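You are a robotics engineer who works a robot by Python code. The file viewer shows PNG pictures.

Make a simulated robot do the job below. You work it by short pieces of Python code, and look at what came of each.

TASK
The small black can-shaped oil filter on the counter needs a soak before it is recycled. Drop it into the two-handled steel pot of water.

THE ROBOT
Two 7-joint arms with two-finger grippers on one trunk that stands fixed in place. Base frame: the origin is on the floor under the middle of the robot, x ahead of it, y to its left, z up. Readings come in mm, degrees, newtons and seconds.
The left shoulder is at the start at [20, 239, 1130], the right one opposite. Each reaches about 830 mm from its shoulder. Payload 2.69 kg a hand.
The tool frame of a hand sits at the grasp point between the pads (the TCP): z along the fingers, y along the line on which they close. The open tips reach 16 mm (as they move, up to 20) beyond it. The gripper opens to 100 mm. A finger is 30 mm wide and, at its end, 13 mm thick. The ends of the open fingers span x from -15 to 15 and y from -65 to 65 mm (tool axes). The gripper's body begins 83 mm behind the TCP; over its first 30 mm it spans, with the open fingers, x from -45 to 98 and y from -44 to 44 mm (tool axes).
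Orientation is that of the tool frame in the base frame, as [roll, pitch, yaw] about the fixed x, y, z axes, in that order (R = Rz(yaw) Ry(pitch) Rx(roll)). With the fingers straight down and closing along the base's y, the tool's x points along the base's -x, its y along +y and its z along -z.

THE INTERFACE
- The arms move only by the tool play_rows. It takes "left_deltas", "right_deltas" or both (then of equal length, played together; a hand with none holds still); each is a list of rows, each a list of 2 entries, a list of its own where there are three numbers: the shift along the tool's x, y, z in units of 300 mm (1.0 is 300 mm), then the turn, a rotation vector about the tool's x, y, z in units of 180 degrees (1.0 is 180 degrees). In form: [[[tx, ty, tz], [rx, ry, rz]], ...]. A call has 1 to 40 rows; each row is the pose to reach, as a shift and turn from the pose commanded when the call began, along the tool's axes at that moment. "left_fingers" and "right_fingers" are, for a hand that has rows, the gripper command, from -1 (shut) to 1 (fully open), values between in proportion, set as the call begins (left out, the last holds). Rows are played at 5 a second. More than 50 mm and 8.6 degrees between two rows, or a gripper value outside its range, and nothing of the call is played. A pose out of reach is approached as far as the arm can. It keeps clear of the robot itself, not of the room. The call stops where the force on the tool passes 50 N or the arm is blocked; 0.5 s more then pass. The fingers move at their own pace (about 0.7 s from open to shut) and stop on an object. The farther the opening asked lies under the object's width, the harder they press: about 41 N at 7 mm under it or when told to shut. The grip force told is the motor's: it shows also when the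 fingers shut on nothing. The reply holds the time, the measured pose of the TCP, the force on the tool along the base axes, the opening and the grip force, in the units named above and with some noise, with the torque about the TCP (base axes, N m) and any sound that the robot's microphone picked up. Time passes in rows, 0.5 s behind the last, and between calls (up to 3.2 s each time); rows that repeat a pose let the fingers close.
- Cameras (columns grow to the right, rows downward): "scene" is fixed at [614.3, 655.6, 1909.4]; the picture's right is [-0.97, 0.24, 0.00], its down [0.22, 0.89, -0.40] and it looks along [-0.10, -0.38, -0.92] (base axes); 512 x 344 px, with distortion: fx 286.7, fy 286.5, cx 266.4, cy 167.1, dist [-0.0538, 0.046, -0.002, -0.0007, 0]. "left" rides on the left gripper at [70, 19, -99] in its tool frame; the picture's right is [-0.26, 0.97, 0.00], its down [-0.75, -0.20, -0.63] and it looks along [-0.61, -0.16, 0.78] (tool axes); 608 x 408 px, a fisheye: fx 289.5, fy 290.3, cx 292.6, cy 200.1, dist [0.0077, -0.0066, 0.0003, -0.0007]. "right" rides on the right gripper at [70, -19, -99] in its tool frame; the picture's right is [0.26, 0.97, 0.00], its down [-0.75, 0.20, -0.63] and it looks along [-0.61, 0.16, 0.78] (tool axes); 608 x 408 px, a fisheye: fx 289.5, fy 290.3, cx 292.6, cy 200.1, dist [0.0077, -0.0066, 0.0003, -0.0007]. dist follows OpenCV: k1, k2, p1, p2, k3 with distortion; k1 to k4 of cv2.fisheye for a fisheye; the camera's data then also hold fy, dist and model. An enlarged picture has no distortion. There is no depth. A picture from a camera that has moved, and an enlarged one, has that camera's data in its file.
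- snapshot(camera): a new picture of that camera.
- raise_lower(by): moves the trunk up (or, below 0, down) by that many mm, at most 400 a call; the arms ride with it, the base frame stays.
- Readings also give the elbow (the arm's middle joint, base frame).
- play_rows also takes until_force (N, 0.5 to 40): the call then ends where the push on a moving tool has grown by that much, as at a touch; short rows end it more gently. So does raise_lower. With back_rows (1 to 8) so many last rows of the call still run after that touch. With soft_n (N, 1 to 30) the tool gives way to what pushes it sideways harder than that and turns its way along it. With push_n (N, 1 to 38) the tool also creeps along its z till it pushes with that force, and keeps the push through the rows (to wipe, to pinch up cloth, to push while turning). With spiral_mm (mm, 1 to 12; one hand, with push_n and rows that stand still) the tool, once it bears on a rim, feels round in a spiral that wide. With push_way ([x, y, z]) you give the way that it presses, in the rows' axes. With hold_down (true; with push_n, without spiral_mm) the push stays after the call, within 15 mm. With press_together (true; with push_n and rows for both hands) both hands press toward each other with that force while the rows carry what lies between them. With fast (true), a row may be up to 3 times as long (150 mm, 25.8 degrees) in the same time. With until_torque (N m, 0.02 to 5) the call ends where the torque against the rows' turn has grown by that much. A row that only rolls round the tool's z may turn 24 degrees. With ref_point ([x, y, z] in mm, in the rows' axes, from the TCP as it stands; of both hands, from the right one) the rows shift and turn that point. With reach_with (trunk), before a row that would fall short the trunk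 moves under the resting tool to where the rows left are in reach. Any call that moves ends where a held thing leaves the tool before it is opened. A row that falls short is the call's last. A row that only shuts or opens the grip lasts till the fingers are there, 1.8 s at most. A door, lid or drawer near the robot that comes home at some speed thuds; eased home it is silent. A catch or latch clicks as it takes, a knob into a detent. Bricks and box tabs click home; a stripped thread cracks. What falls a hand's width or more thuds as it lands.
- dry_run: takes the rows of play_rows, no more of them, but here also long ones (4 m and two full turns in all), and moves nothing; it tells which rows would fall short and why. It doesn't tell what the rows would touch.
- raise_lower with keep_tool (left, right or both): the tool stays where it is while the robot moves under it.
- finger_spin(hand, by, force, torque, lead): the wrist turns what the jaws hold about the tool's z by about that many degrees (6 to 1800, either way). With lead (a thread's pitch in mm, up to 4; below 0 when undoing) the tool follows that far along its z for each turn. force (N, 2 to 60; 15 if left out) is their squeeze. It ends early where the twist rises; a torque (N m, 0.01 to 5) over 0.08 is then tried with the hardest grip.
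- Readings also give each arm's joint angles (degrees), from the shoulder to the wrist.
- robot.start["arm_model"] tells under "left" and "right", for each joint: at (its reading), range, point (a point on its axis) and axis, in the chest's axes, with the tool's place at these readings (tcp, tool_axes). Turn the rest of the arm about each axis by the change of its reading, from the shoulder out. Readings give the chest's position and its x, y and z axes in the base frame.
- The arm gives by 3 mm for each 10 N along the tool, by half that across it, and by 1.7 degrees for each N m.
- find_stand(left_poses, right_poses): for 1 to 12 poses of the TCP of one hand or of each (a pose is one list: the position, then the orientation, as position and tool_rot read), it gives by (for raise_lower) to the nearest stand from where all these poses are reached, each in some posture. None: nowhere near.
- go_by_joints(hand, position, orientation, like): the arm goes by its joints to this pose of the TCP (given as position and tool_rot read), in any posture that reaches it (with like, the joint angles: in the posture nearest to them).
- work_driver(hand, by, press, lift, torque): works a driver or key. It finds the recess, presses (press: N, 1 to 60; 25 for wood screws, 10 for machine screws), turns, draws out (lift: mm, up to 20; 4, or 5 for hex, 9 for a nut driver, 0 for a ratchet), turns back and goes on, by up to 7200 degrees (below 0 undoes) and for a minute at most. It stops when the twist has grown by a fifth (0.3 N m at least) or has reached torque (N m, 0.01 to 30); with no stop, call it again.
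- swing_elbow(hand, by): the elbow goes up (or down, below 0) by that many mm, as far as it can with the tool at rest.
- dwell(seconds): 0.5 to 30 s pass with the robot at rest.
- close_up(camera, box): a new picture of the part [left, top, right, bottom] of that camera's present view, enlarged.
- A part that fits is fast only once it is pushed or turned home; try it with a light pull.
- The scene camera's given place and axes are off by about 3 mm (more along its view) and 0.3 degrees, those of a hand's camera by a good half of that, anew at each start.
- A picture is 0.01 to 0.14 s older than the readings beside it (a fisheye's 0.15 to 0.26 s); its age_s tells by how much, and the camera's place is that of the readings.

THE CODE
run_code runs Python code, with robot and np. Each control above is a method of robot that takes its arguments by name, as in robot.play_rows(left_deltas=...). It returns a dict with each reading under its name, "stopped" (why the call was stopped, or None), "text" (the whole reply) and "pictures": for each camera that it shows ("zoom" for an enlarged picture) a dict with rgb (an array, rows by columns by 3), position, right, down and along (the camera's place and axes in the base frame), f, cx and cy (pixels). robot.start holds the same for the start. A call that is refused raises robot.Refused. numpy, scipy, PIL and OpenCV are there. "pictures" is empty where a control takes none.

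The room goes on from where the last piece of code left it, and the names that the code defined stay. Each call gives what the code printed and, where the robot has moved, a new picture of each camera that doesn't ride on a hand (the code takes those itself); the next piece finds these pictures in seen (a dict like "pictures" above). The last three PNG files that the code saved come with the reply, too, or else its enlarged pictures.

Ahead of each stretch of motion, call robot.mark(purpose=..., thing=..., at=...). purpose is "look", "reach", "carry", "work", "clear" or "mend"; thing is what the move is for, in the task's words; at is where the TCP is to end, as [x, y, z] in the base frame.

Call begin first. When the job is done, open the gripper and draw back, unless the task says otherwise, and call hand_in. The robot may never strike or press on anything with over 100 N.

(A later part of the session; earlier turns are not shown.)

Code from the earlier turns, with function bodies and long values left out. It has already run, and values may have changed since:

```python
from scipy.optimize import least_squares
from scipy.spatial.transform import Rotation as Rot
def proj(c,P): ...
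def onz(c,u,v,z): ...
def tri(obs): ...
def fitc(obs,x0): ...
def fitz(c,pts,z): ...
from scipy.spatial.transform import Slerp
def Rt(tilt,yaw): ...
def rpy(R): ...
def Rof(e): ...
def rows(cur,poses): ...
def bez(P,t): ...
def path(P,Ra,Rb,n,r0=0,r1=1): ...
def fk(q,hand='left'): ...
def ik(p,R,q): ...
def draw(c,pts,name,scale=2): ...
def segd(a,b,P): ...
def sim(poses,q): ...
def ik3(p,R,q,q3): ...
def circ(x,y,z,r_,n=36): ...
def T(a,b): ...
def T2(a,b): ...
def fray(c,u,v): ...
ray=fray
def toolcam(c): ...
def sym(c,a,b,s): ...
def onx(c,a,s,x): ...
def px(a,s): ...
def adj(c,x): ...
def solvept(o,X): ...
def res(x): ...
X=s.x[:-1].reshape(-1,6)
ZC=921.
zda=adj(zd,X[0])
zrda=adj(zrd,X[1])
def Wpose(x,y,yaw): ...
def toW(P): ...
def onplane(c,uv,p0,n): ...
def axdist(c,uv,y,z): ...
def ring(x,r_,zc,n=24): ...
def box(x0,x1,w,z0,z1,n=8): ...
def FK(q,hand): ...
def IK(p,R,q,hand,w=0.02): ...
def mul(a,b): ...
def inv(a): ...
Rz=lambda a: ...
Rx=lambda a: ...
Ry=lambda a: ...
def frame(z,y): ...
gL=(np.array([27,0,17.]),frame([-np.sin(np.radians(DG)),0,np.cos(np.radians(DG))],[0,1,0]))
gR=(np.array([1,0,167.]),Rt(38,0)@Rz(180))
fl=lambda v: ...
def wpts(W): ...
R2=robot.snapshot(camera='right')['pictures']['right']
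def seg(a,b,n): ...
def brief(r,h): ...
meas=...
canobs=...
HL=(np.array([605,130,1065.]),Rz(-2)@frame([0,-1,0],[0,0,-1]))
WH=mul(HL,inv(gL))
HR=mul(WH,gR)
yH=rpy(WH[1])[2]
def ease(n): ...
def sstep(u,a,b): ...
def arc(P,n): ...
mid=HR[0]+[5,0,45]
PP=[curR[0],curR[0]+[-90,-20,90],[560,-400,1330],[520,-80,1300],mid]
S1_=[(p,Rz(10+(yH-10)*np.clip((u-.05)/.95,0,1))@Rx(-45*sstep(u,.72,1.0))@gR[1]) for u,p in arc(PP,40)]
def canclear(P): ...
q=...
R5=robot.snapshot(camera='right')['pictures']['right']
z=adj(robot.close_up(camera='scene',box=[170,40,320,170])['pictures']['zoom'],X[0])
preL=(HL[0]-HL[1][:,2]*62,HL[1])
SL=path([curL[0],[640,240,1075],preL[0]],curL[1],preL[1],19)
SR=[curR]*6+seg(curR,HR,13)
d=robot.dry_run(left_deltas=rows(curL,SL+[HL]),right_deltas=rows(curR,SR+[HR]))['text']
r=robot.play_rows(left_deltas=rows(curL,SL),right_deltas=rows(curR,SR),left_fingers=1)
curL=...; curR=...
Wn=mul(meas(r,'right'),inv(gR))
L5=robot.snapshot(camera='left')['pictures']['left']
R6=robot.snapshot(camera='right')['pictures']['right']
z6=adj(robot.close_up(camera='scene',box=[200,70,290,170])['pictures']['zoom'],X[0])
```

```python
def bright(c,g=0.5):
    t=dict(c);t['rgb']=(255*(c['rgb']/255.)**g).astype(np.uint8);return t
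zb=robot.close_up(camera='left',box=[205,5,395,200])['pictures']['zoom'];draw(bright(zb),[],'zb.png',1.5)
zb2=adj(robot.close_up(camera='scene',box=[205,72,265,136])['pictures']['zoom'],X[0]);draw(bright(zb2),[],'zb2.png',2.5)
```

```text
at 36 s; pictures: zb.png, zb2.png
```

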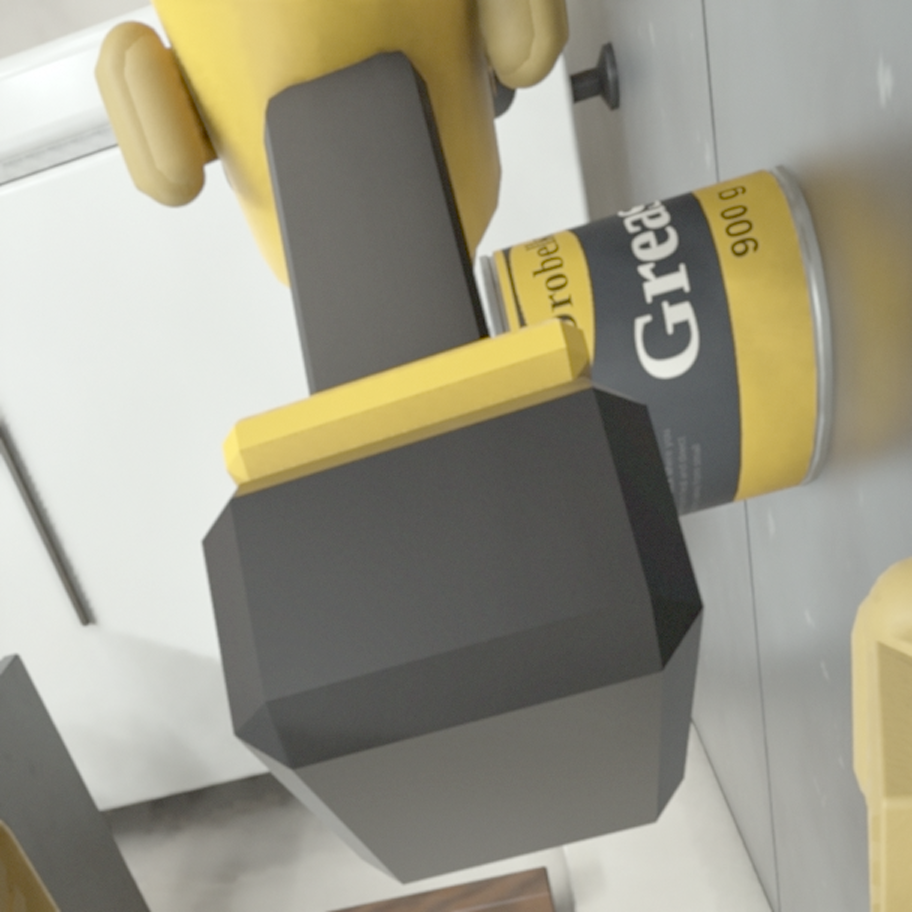

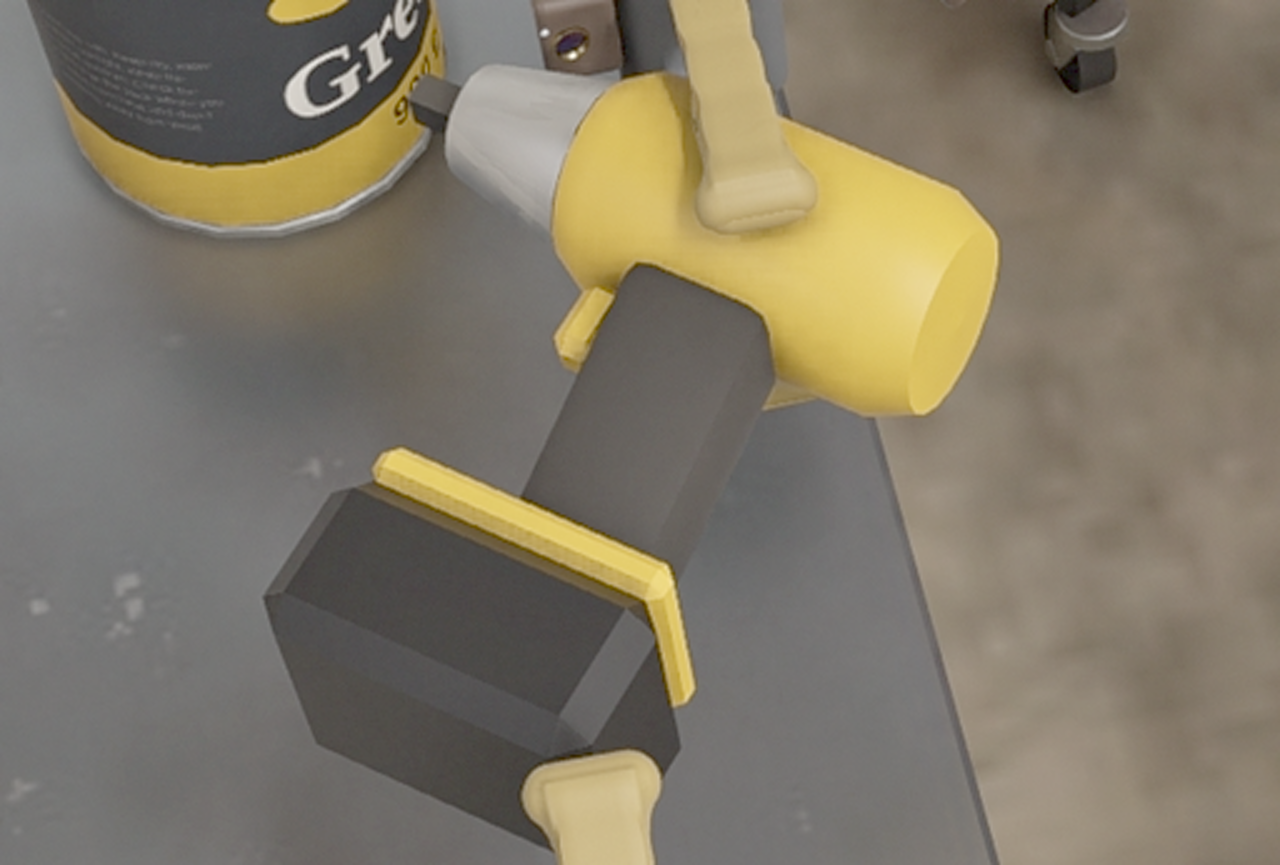

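```python
def vert(k,sx,sy,top,D):
    a,b,h,c=D
    if k=='r': return [sx*a,sy*(b-c),h-c if top else c]
    if k=='s': return [sx*(a-c),sy*b,h-c if top else c]
    return [sx*(a-c),sy*(b-c),0]
ob=[(zb,1.5,v,uv) for v,uv in [(('r',1,-1,1),(232,497)),(('r',1,1,1),(593,387)),(('r',1,-1,0),(266,702)),(('r',1,1,0),(651,598)),(('s',1,-1,1),(203,542)),(('s',1,-1,0),(234,734)),(('s',1,1,1),(646,404)),(('s',1,1,0),(702,606)),(('b',1,-1,0),(295,768)),(('b',1,1,0),(663,670)),(('b',-1,-1,0),(403,883)),(('b',-1,1,0),(656,823)),(('s',-1,1,0),(683,778))]]
ob+=[(zb2,2.5,v,uv) for v,uv in [(('s',-1,-1,0),(283,594)),(('s',-1,-1,1),(355,488)),(('s',1,-1,1),(628,607)),(('s',1,-1,0),(558,716)),(('b',1,-1,0),(548,756)),(('b',-1,1,0),(316,743)),(('r',1,-1,0),(592,746)),(('r',1,1,1),(680,746))]]
def Wx(x,W): return W[0]+x[:3],Rot.from_rotvec(np.radians(x[3:6])).as_matrix()@W[1]
def rr(c,s_,uv,P):
    o,d=ray(c,*px(uv,s_));return np.cross(P-o,d)
def f(x):
    W=Wx(x,Wn);o=[]
    for c,s_,v,uv in ob: o.append(rr(c,s_,uv,W[0]+W[1]@vert(*v,x[6:10])+(x[10:13] if c is zb2 else 0)))
    o.append(rr(zb2,2.5,(953,318),W[0]+W[1]@[60,0,174.5]+x[10:13]));o.append(rr(zb2,2.5,(420,97),W[0]+W[1]@[-105,0,174.5]+x[10:13]))
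    o.append(x[10:13]*0.3)
    return np.concatenate(o)
s=least_squares(f,np.r_[np.zeros(6),45,33,55,8,0,0,0]);print(np.round(s.x,1),np.abs(s.fun).max())
Wf=Wx(s.x,Wn);print(np.round(Wf[0],1),np.round(rpy(Wf[1]),1),'nominal',np.round(WH[0],1),np.round(rpy(WH[1]),1))
BD=s.x[6:10]
gRf=mul(inv(Wf),meas(r,'right'));print(np.round(gRf[0],1),np.round(Rot.from_matrix(gRf[1]@gR[1].T).as_rotvec(degrees=True),1))
```

```text
[ 8.  -3.  -2.5 -1.   0.5 -1.8 47.  35.5 49.5  7.7  0.1  0.2  0.7] 0.7430129965011929
[ 645.1  123.9 1058.7] [-88.    0.2 139.1] nominal [ 636.7  126.2 1065. ] [-90.   0. 141.]
[  3.6   0.8 170. ] [-1.1 -1.8 -0.2]
at 36 s; pictures: none, as the robot has not moved
```

```python
def cbox(D):
    o=[]
    for sx in (-1,1):
        for sy in (-1,1):
            o+= [vert('r',sx,sy,0,D),vert('r',sx,sy,1,D),vert('s',sx,sy,0,D),vert('s',sx,sy,1,D),vert('b',sx,sy,0,D)]
    return np.array(o)
MW=np.vstack([ring(-39,31.7,174.5),ring(48,31.7,174.5),ring(60,26,174.5),ring(-49,26,174.5),ring(-88,15,174.5),box(-105,-88,5.5,169,180,2),cbox(BD)])
gL=(np.array([23,0,24.]),gL[1])
HL2=mul(Wf,gL);print(np.round(HL2[0],1),np.round(rpy(HL2[1]),1))
B=seg(curL,HL2,6)
d=robot.dry_run(left_deltas=rows(curL,B))['text'];print(d);assert d.startswith('every')
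r=robot.play_rows(left_deltas=rows(curL,B));curL=HL2;brief(r,'left');brief(r,'right')
assert r['stopped'] is None and np.linalg.norm(r['left_contact_force'])<4
r=robot.play_rows(left_deltas=rows(curL,[curL]),left_fingers=-1);brief(r,'left');brief(r,'right')
Wn=mul(meas(r,'left'),inv(gL))
L6=robot.snapshot(camera='left')['pictures']['left'];draw(bright(L6,.7),[(wpts(Wn),(0,255,0))],'L6.png')
z=adj(robot.close_up(camera='scene',box=[205,72,265,146])['pictures']['zoom'],X[0]);draw(bright(z),[(wpts(Wn),(0,255,0))],'zb2.png',2.5)
```

```text
[ 612.   120.8 1059.4] [-88.3  -1.  176.1]
every row is in reach
left stopped: None [612.0, 120.5, 1058.5] [-88.1, -0.7, 175.7] F [-0.2, -0.3, -0.5] T [-0.01, -0.01, 0.01] w 99.4 0.1 q [88.8, 28.3, 75.2, 43.0, 14.3, -81.1, -12.0]
right stopped: None [530.9, -2.0, 1063.8] [90.7, -0.6, 178.9] F [-0.3, 0.2, -15.5] T [-0.77, 0.75, -0.03] w 63.8 41.1 q [108.8, 30.2, 50.2, 86.8, 45.9, -49.3, -37.6]
left stopped: None [613.5, 119.7, 1059.2] [-88.2, -0.7, 175.8] F [0.64, 0.59, 0.25] T [-0.07, -0.04, -0.02] w 80.0 40.8 q [89.0, 28.5, 75.0, 43.6, 14.2, -80.6, -12.0]
right stopped: None [530.8, -2.6, 1063.7] [90.6, -0.6, 178.9] F [-0.36, -0.92, -15.7] T [-0.68, 0.81, 0.01] w 63.8 40.6 q [108.7, 30.3, 50.3, 86.8, 45.9, -49.4, -37.6]
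at 39 s; pictures: scene, L6.png, zb2.png
```

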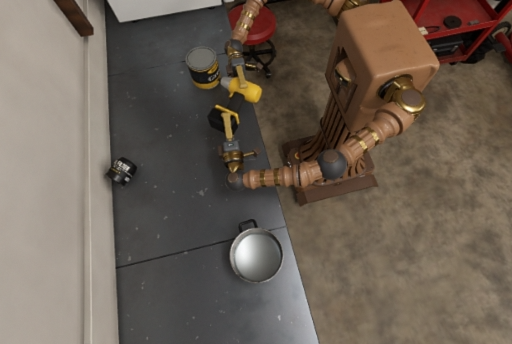

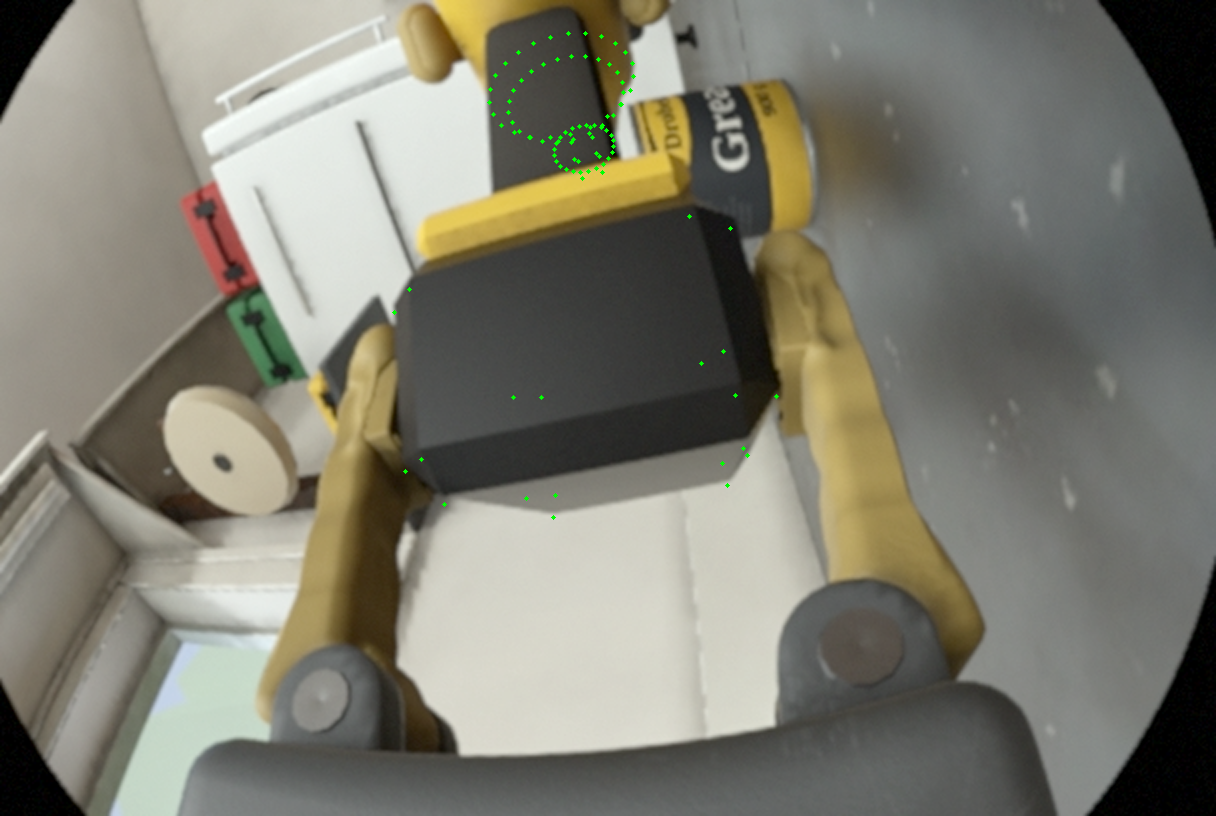

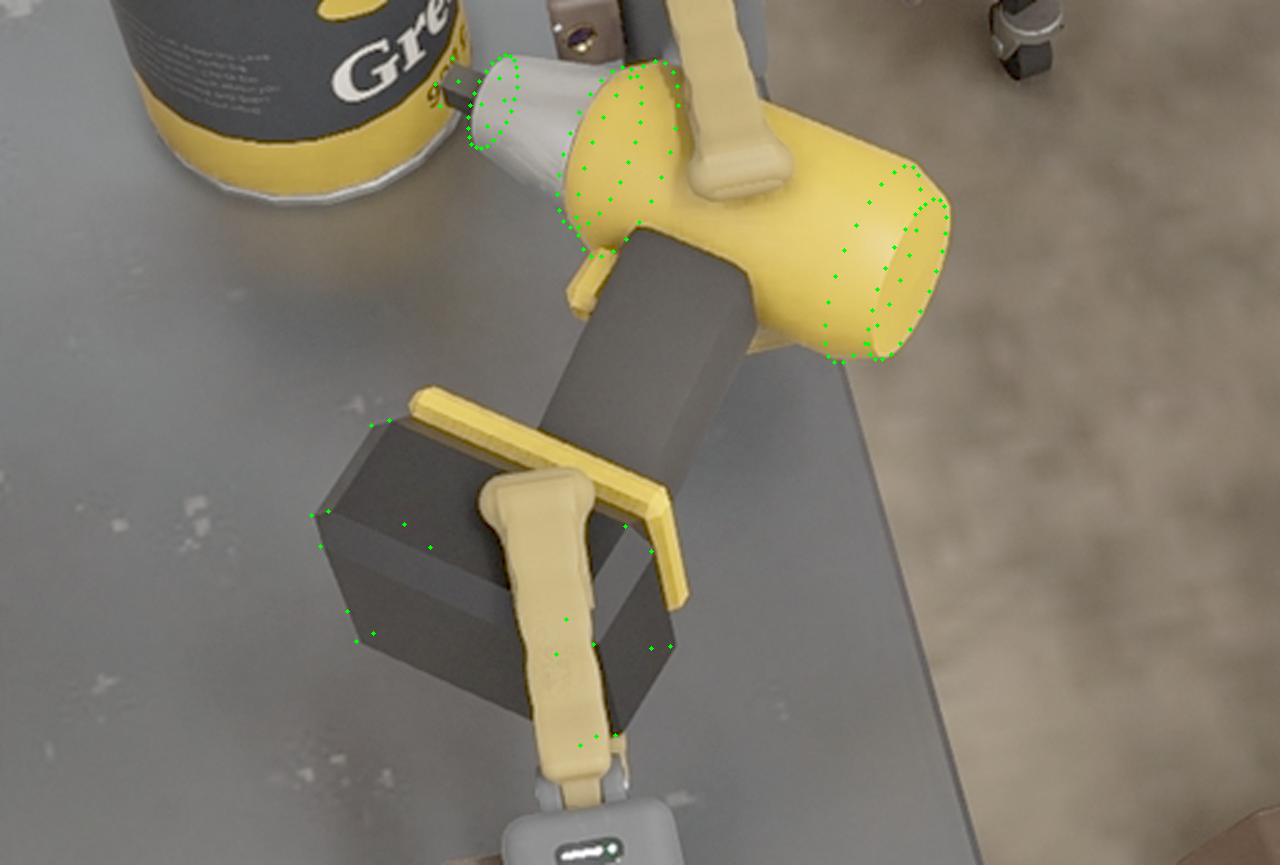

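```python
za_=robot.close_up(camera='left',box=[345,105,445,245])['pictures']['zoom'];draw(bright(za_,.6),[],'a.png',1.5)
zb_=robot.close_up(camera='left',box=[150,150,260,280])['pictures']['zoom'];draw(bright(zb_,.6),[],'b.png',1.5)
zc_=robot.close_up(camera='left',box=[170,60,430,280])['pictures']['zoom'];draw(bright(zc_,.5),[],'c.png',1.5)
print(r['text'])
```

```text
time: 38.8
left_position: [613.5, 119.7, 1059.2]
left_tool_rot: [-88.2, -0.7, 175.8]
left_contact_force: [1.9, 2.3, -0.6]
left_mean force: [0.64, 0.59, 0.25]
left_torque: [-0.07, -0.04, -0.02]
left_gripper_width: 80.0
left_finger_force: 40.8
left_joint angles: [89.0, 28.5, 75.0, 43.6, 14.2, -80.6, -12.0]
left_elbow: [316.8, 366.4, 1118.1]
right_position: [530.8, -2.6, 1063.7]
right_tool_rot: [90.6, -0.6, 178.9]
right_contact_force: [-1.3, -1.2, -15.3]
right_mean force: [-0.36, -0.92, -15.7]
right_torque: [-0.68, 0.81, 0.01]
right_gripper_width: 63.8
right_finger_force: 40.6
right_joint angles: [108.7, 30.3, 50.3, 86.8, 45.9, -49.4, -37.6]
right_elbow: [300.4, -382.2, 1206.3]
left joints allow a turn about the tool's z of: [170.0, -190.0]
trunk travel left (down, up): [-357.0, 333.0]
chest position: [20.4, 0.5, 1131.0]
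chest axes: [[0.9998, 0.0, -0.0187], [0.0, 1.0, -0.0002], [0.0187, 0.0002, 0.9998]]
at 39 s; pictures: a.png, b.png, c.png
```

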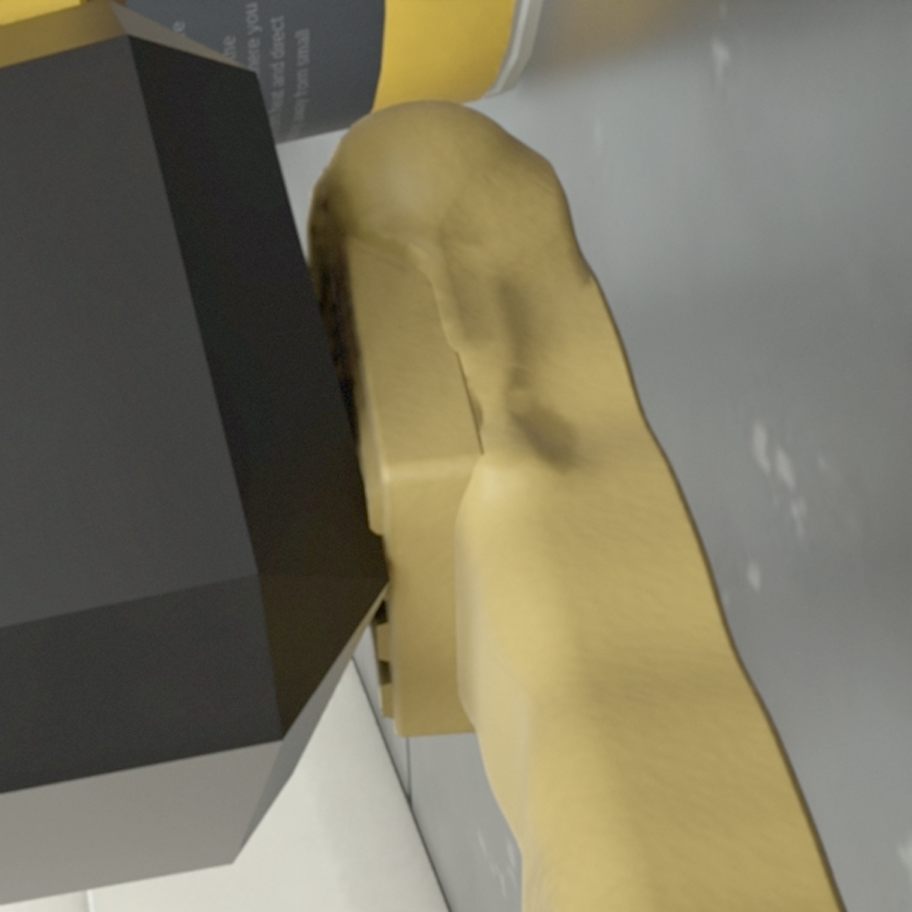

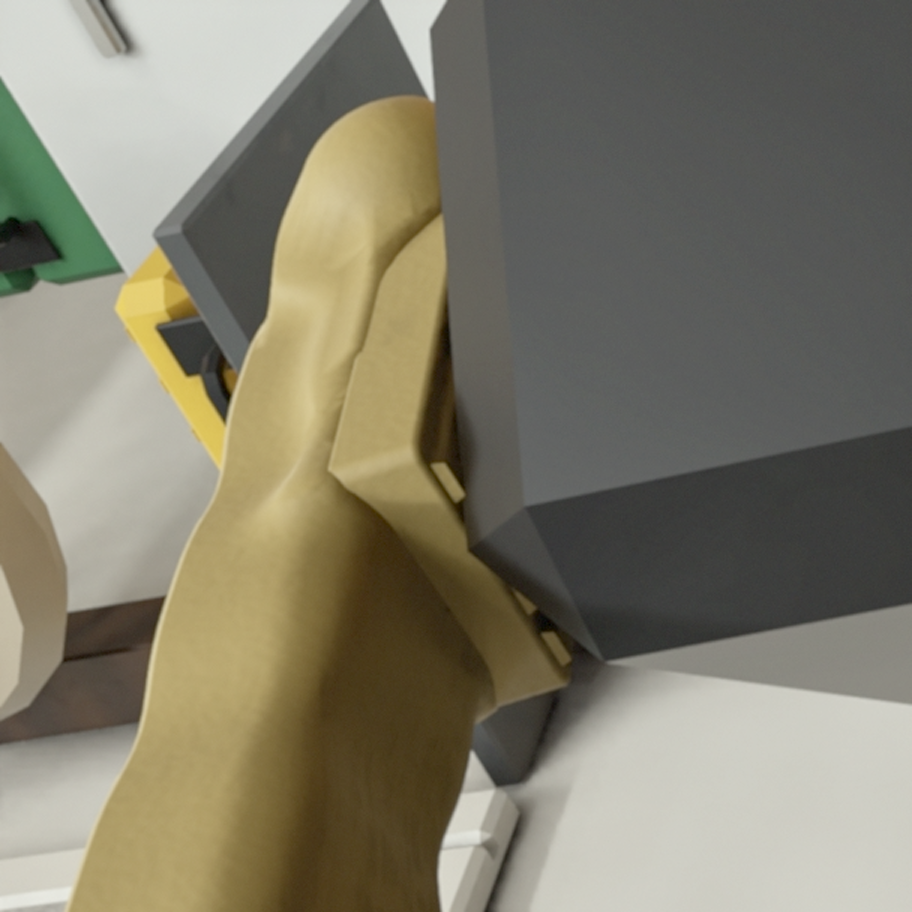

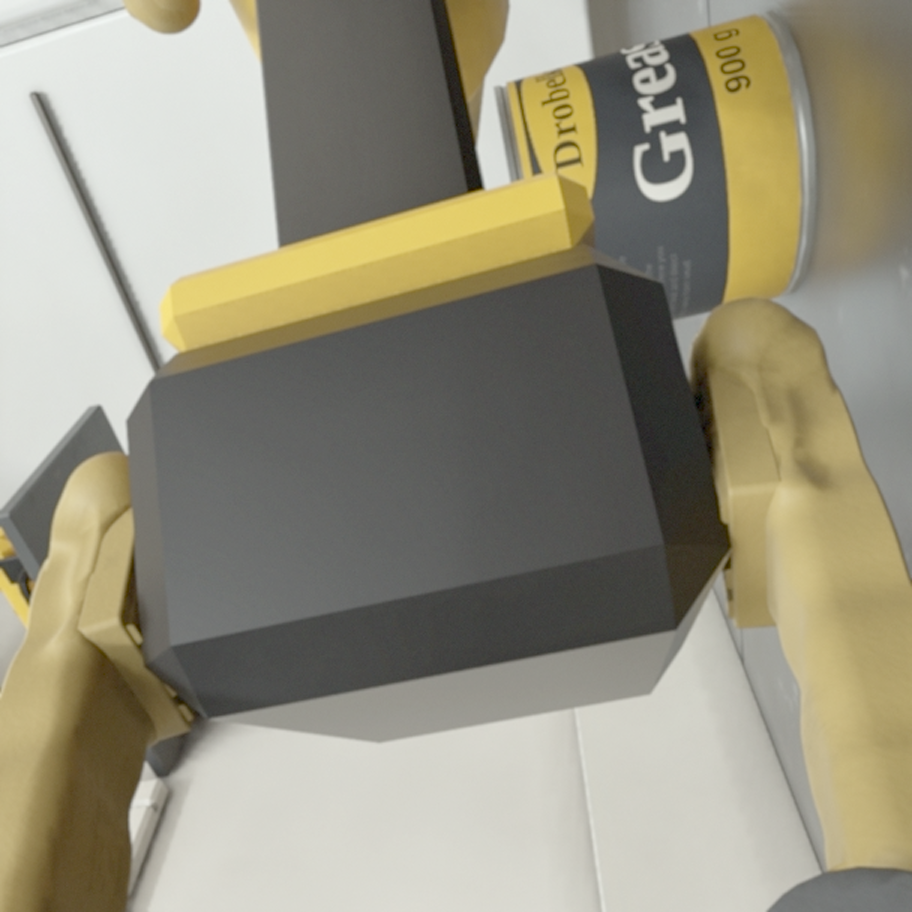

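```python
HL3=(curL[0]+curL[1][:,2]*9.5+curL[1][:,0]*0.5,curL[1])
r=robot.play_rows(left_deltas=rows(curL,[curL,curL]+seg(curL,HL3,2)),left_fingers=0.84);curL=HL3;brief(r,'left');brief(r,'right')
assert r['stopped'] is None
r=robot.play_rows(left_deltas=rows(curL,[curL]),left_fingers=-1);brief(r,'left');brief(r,'right')
zc1=robot.close_up(camera='left',box=[170,60,430,280])['pictures']['zoom'];draw(bright(zc1,.5),[],'c.png',1.5)
HLm,HRm=meas(r,'left'),meas(r,'right')
gLf=mul(inv(mul(HRm,inv(gRf))),HLm);print(np.round(gLf[0],1))
```

```text
left stopped: None [613.1, 112.1, 1059.5] [-88.4, -0.7, 175.7] F [0.0, 0.9, 0.2] T [0.01, -0.01, 0.04] w 92.0 0.1 q [89.2, 28.2, 75.0, 44.4, 14.3, -79.4, -12.2]
right stopped: None [531.0, -2.2, 1063.7] [90.7, -0.7, 178.9] F [-0.8, -0.3, -15.7] T [-0.76, 0.76, 0.0] w 63.8 40.6 q [108.8, 30.2, 50.2, 86.8, 45.9, -49.3, -37.6]
left stopped: None [612.9, 112.2, 1059.1] [-88.2, -0.5, 175.8] F [1.02, 0.7, 0.09] T [-0.07, 0.05, 0.02] w 80.0 40.2 q [89.1, 28.4, 75.0, 44.8, 14.5, -79.2, -12.4]
right stopped: None [530.7, -2.5, 1063.7] [90.6, -0.5, 179.1] F [-0.88, -1.02, -15.92] T [-0.72, 0.69, 0.04] w 63.8 40.8 q [108.7, 30.2, 50.3, 86.8, 45.8, -49.4, -37.7]
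[16.2  0.8 29.3]
at 41 s; pictures: scene, c.png
```

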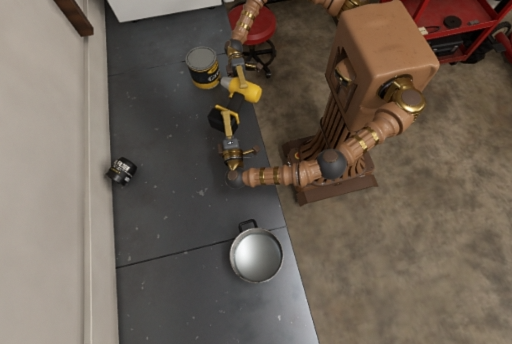

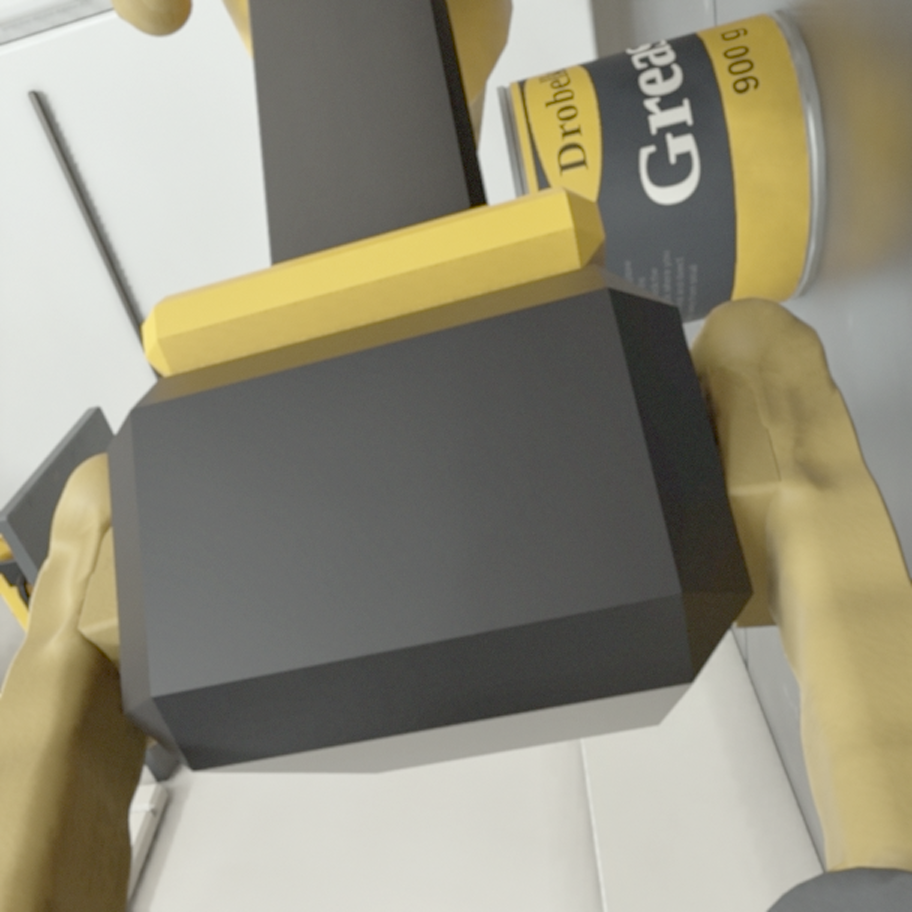

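```python
com=np.array([-3,0,101.])
def sagrot(pose):
    W=mul(pose,inv(gLf));tau=np.cross((W[0]+W[1]@com-pose[0])/1000,[0,0,-15.6]);return tau
tau=sagrot(curL);print(tau)
HL4=(curL[0]+[0,0,3],Rot.from_rotvec(np.radians(-1.7*tau)).as_matrix()@curL[1])
r=robot.play_rows(left_deltas=rows(curL,seg(curL,HL4,2)+[HL4]*4),right_deltas=rows(curR,[curR]*6),right_fingers=0.62);curL=HL4;brief(r,'left');brief(r,'right')
zc2=robot.close_up(camera='left',box=[170,60,430,280])['pictures']['zoom'];draw(bright(zc2,.5),[],'c.png',1.5)
R7=robot.snapshot(camera='right')['pictures']['right'];draw(R7,[(wpts(mul(meas(r,'left'),inv(gLf))),(0,255,0))],'R7.png')
```

```text
[ 1.0441889  -0.49678918  0.        ]
left stopped: None [612.4, 112.8, 1059.2] [-88.3, -0.7, 175.8] F [-0.12, -0.35, -15.44] T [1.05, -0.5, 0.01] w 80.0 40.0 q [89.1, 28.3, 74.9, 44.5, 14.4, -79.5, -12.3]
right stopped: None [531.4, -1.4, 1064.3] [90.1, -0.1, 179.1] F [0.1, 0.01, -0.61] T [0.0, 0.0, 0.01] w 80.3 0.1 q [108.3, 30.2, 50.7, 86.6, 45.9, -49.7, -38.3]
at 43 s; pictures: scene, c.png, R7.png
```

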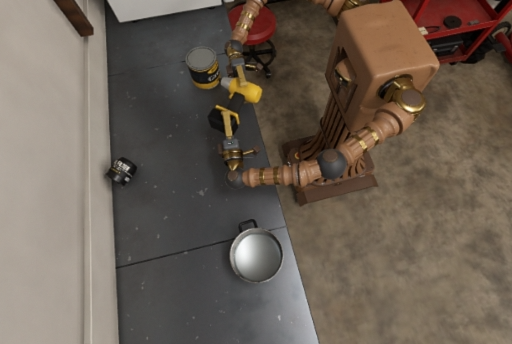

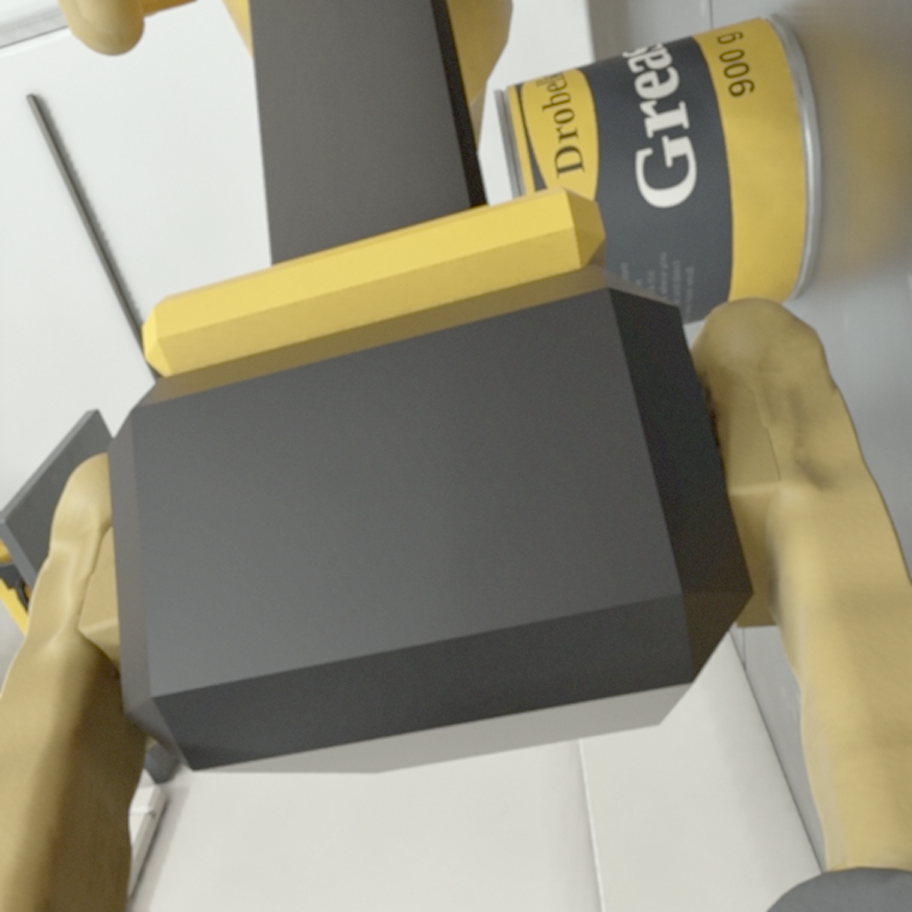

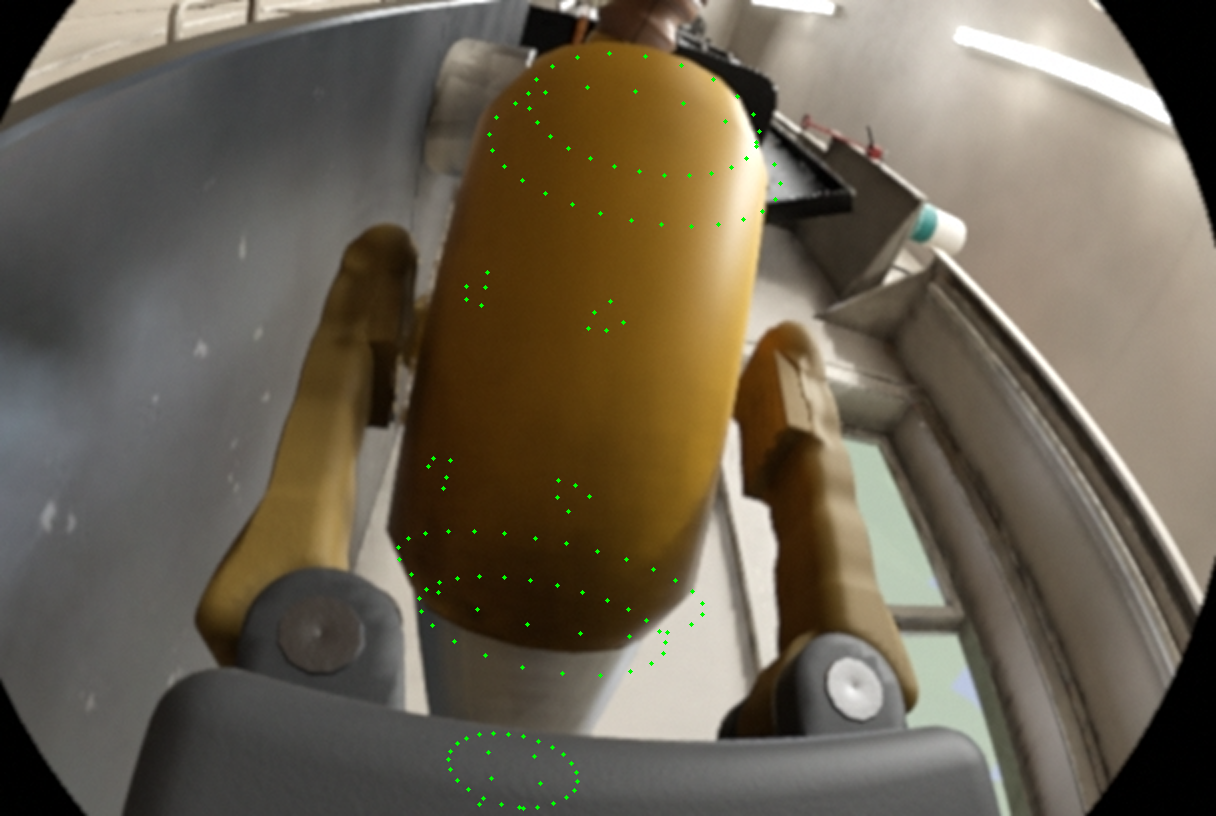

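```python
HLm2=meas(r,'left');HRm2=meas(r,'right');qL_H=np.array(r['left_joint angles']);qR_H=np.array(r['right_joint angles'])
ob2=[(('r',1,-1,1),(133,408)),(('r',1,1,1),(609,288)),(('r',1,-1,0),(153,695)),(('r',1,1,0),(676,595)),(('s',1,-1,1),(108,443)),(('s',1,1,1),(677,307)),(('s',1,1,0),(752,594)),(('b',1,-1,0),(193,769)),(('b',1,1,0),(692,682)),(('b',-1,1,0),(660,724)),(('b',-1,-1,0),(378,773))]
Wn=mul(HLm2,inv(gLf))
def f(x):
    W=Wx(x,Wn);return np.concatenate([rr(zc2,1.5,uv,W[0]+W[1]@vert(*v,BD)) for v,uv in ob2])
s=least_squares(f,np.zeros(6));print(np.round(s.x,1),np.abs(s.fun).max())
# tool pose belonging to that picture
tc=toolcam(zc2);Rc=np.c_[zc2['right'],zc2['down'],zc2['along']]@np.c_[tc['right'],tc['down'],tc['along']].T
Tp=(zc2['position']-Rc@tc['position'],Rc)
gL2=mul(inv(Wx(s.x,Wn)),Tp);print(np.round(gL2[0],1),np.round(Rot.from_matrix(gL2[1]@gLf[1].T).as_rotvec(degrees=True),1))
gLf=gL2
ringW=np.array([-88,0,174.5]);ringT=gLf[1].T@(ringW-gLf[0]);print('ring in tool',ringT)
# filter fit in the scene view
zs3=adj(robot.close_up(camera='scene',box=[95,148,150,194])['pictures']['zoom'],X[0])
def filt(cx,cy,yaw):
    P=np.vstack([ring(-40,33.6,38.3),ring(-28,37.8,38.3),ring(40,38.4,38.3)]);return np.array([cx,cy,ZC])+P@Rz(yaw).T
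draw(bright(zs3,.7),[(filt(1022,154,46.7),(0,255,0))],'zs.png',2)
FC=np.array([1022,154,959.3]);fa=Rz(46.7)[:,0];fp=-Rz(46.7)[:,1]
SH=np.array([41,239,1130.])
def rakepose(ringP,roll=6,dyaw=0):
    u=ringP-SH;u/=np.linalg.norm(u)
    R=frame(u,[0,0,-1])@Rz(-roll)
    v=ringT+[0,0,205];v/=np.linalg.norm(v)
    R=Rz(dyaw)@R@Rot.align_vectors([[0,0,1]],[v])[0].as_matrix()
    return ringP-R@ringT,R
for pe in (0,10,15,20,25,30,35,40):
    ringP=FC+fa*(-22)+fp*pe+[0,0,np.sqrt(53**2-pe**2)]
    P=rakepose(ringP);W=mul(P,inv(gLf))
    via=(np.array([720,170,1060.]),Rz(-40)@P[1])
    print(pe,np.round(P[0]),round(np.linalg.norm(P[0]-205*P[1][:,2]-SH)),np.round(-W[1][:,0],2),robot.dry_run(left_deltas=rows(curL,[via,(P[0]-P[1][:,2]*40,P[1]),P]))['text'][:110])
```

```text
[ 1.2  0.3 -1.2  0.4 -0.4 -0.1] 0.33338672658321045
[16.5 -1.  29.4] [ 0.4 -0.2 -0.1]
ring in tool [  2.95064666   2.30373391 178.75105649]
0 [ 831.  158. 1035.] 595 [ 0.66  0.74 -0.16] every row is in reach
10 [ 838.  152. 1034.] 603 [ 0.66  0.73 -0.16] every row is in reach
15 [ 842.  149. 1033.] 607 [ 0.66  0.73 -0.16] every row is in reach
20 [ 846.  147. 1031.] 611 [ 0.67  0.73 -0.16] left hand would fall short: row 3 (row 3: the arm is stretched; short by 7.0 mm and 0.0 degrees; no clear post
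25 [ 849.  144. 1029.] 615 [ 0.67  0.73 -0.16] left hand would fall short: row 3 (row 3: the arm is stretched; short by 12.0 mm and 0.0 degrees; no clear pos
30 [ 853.  141. 1027.] 620 [ 0.67  0.73 -0.16] left hand would fall short: row 3 (row 3: the arm is stretched; short by 16.0 mm and 0.0 degrees; no clear pos
35 [ 857.  138. 1023.] 624 [ 0.67  0.72 -0.16] left hand would fall short: row 3 (row 3: the arm is stretched; short by 20.0 mm and 0.0 degrees; no clear pos
40 [ 861.  135. 1019.] 629 [ 0.67  0.72 -0.17] left hand would fall short: row 3 (row 3: the arm is stretched; short by 25.0 mm and 0.0 degrees; no clear pos
at 43 s; pictures: scene, zs.png
```

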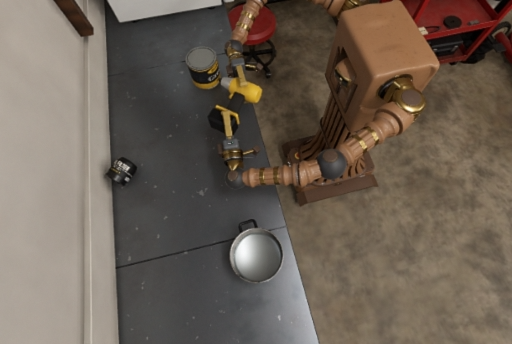

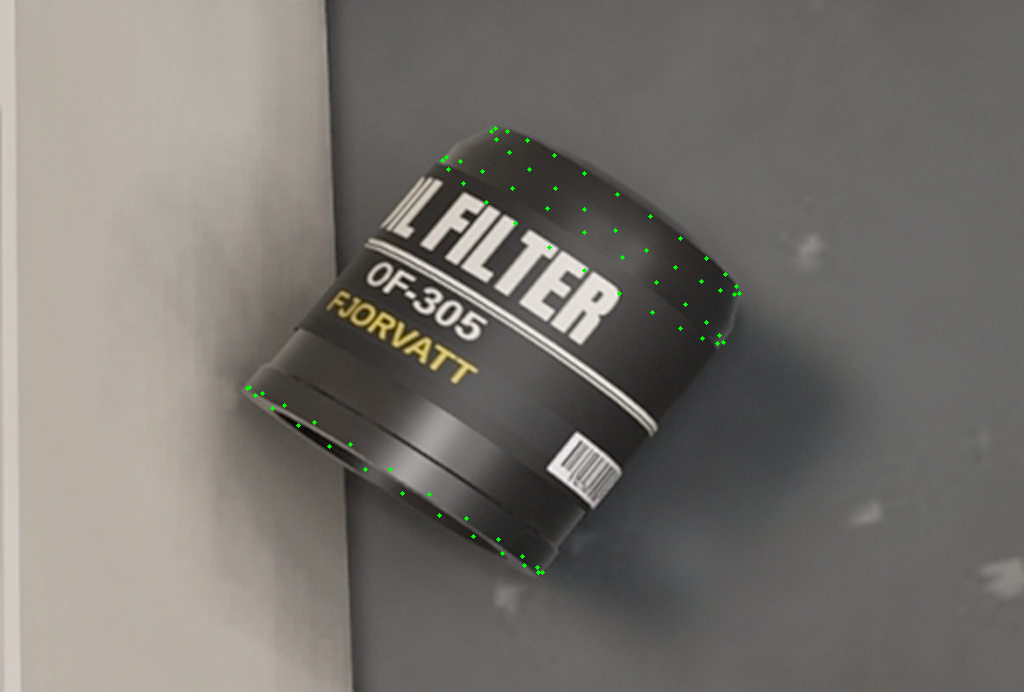

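```python
def cmd(P):
    tau=sagrot(P);return P[0]+[0,0,3],Rot.from_rotvec(np.radians(-1.7*tau)).as_matrix()@P[1]
dense=np.vstack([ring(x,31.7,174.5) for x in np.linspace(-39,48,10)]+[MW])
def rhand_clear(W,Rpose):
    P=(W[0]+dense@W[1].T-Rpose[0])@Rpose[1]
    dx=np.maximum(np.abs(P[:,0])-15,0)
    inner=np.interp(P[:,2],[-83,-63,-45,-18,16],[22,24,36,43,50])
    dy=np.maximum(inner-np.abs(P[:,1]),0);dz=np.maximum(P[:,2]-16,0)
    palm=np.sqrt(np.maximum(np.maximum(P[:,0]-98,-45-P[:,0]),0)**2+np.maximum(P[:,2]+83,0)**2)
    return round(np.sqrt(dx**2+dy**2+dz**2).min()),round(palm.min())
ring0=FC+fa*(-19)+fp*8+[0,0,52.4+16]
A1=rakepose(ring0)
w0=HLm2[0]-205*HLm2[1][:,2];w1=A1[0]-205*A1[1][:,2]
sl=Slerp([0,1],Rot.from_matrix([HLm2[1],A1[1]]))
OUT=[]
for u in ease(30):
    R=Rz(88*u)@HLm2[1];k=sstep(u,.35,1)
    R=Slerp([0,1],Rot.from_matrix([R,sl(u).as_matrix()]))(k).as_matrix()
    w=bez([w0,w0+[-12,60,0],[600,250,w0[2]],w1],u);w[2]=w0[2]+(w1[2]-w0[2])*k
    OUT.append((w+205*R[:,2],R))
for i,P in enumerate(OUT):
    W=mul(P,inv(gLf))
    if i%2: print(i,np.round(P[0]),round(np.linalg.norm(P[0]-205*P[1][:,2]-SH)),rhand_clear(W,HRm2),round(canclear(wpts(W))),np.round(P[0]+P[1]@ringT))
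print(robot.dry_run(left_deltas=rows(curL,[cmd(P) for P in OUT]))['text'])
c0=cmd(HLm2);print(c0[0]-curL[0],Rot.from_matrix(c0[1]@curL[1].T).as_rotvec(degrees=True))
```

```text
1 [ 615.  114. 1059.] 596 (9, 20) 90 [ 602.  -64. 1062.]
3 [ 624.  119. 1059.] 596 (12, 28) 90 [ 620.  -60. 1062.]
5 [ 639.  125. 1059.] 595 (15, 35) 95 [ 649.  -53. 1062.]
7 [ 658.  131. 1059.] 593 (21, 54) 105 [ 688.  -45. 1062.]
9 [ 681.  136. 1059.] 590 (48, 67) 114 [ 733.  -35. 1062.]
11 [ 706.  138. 1059.] 586 (91, 85) 131 [ 783.  -23. 1062.]
13 [ 732.  139. 1060.] 582 (140, 122) 130 [ 833.   -8. 1062.]
15 [ 757.  140. 1060.] 579 (187, 170) 143 [ 880.   10. 1061.]
17 [ 780.  140. 1059.] 578 (230, 217) 167 [ 922.   32. 1057.]
19 [ 799.  142. 1057.] 580 (250, 255) 199 [ 955.   55. 1050.]
21 [ 814.  145. 1054.] 585 (262, 287) 231 [ 980.   80. 1043.]
23 [ 825.  148. 1051.] 590 (271, 307) 258 [ 997.  102. 1036.]
25 [ 832.  152. 1049.] 596 (278, 316) 278 [1007.  119. 1031.]
27 [ 837.  154. 1048.] 600 (282, 319) 290 [1013.  131. 1028.]
29 [ 838.  155. 1047.] 601 (284, 321) 294 [1015.  135. 1028.]
every row is in reach
[ 1.57935398  1.43541256 -0.50065999] [ 0.00256465 -0.32202322 -0.24506624]
at 43 s; pictures: scene
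```

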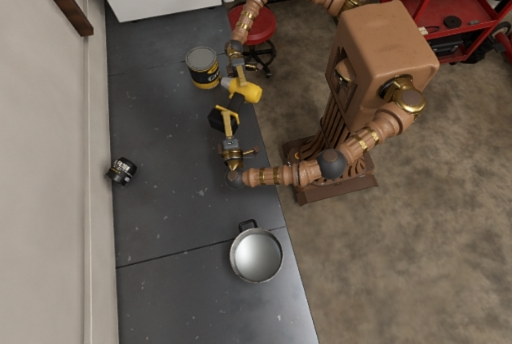

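```python
robot.mark(purpose='mend',thing='oil filter, raked back from the wall',at=fl(A1[0]))
CO=[cmd(P) for P in OUT]
r=robot.play_rows(left_deltas=rows(curL,CO),right_deltas=rows(curR,[curR]*len(CO)),right_fingers=1);brief(r,'left');brief(r,'right')
curL=CO[-1] if r['stopped'] is None else meas(r,'left')
def view(F,box=[90,125,190,205],rbox=None):
    Wn=mul(meas(r,'left'),inv(gLf));pts=[(wpts(Wn),(0,255,0)),(filt(*F),(255,0,0))]
    z=adj(robot.close_up(camera='scene',box=box)['pictures']['zoom'],X[0]);draw(bright(z,.7),pts,'zs.png',2.5)
    Lc=robot.snapshot(camera='left')['pictures']['left'];draw(bright(Lc,.7),pts,'L.png',1.5)
    print('ring',np.round(Wn[0]+Wn[1]@ringW,1))
    return z,Lc
z,Lc=view((1022,154,46.7))
```

```text
left stopped: None [839.9, 144.8, 1045.3] [-95.4, -5.8, -95.8] F [0.5, 0.1, -9.8] T [0.61, 1.01, -0.02] w 80.0 39.8 q [73.6, 8.6, 126.5, 39.7, -2.3, 20.5, -29.0]
right stopped: None [531.9, -1.7, 1064.2] [90.1, -0.2, 179.3] F [0.1, -0.7, 1.0] T [-0.03, 0.0, 0.0] w 99.5 0.1 q [108.3, 30.2, 50.6, 86.6, 45.9, -49.8, -38.1]
ring [1016.2  122.  1026.6]
at 50 s; pictures: scene, zs.png, L.png
```

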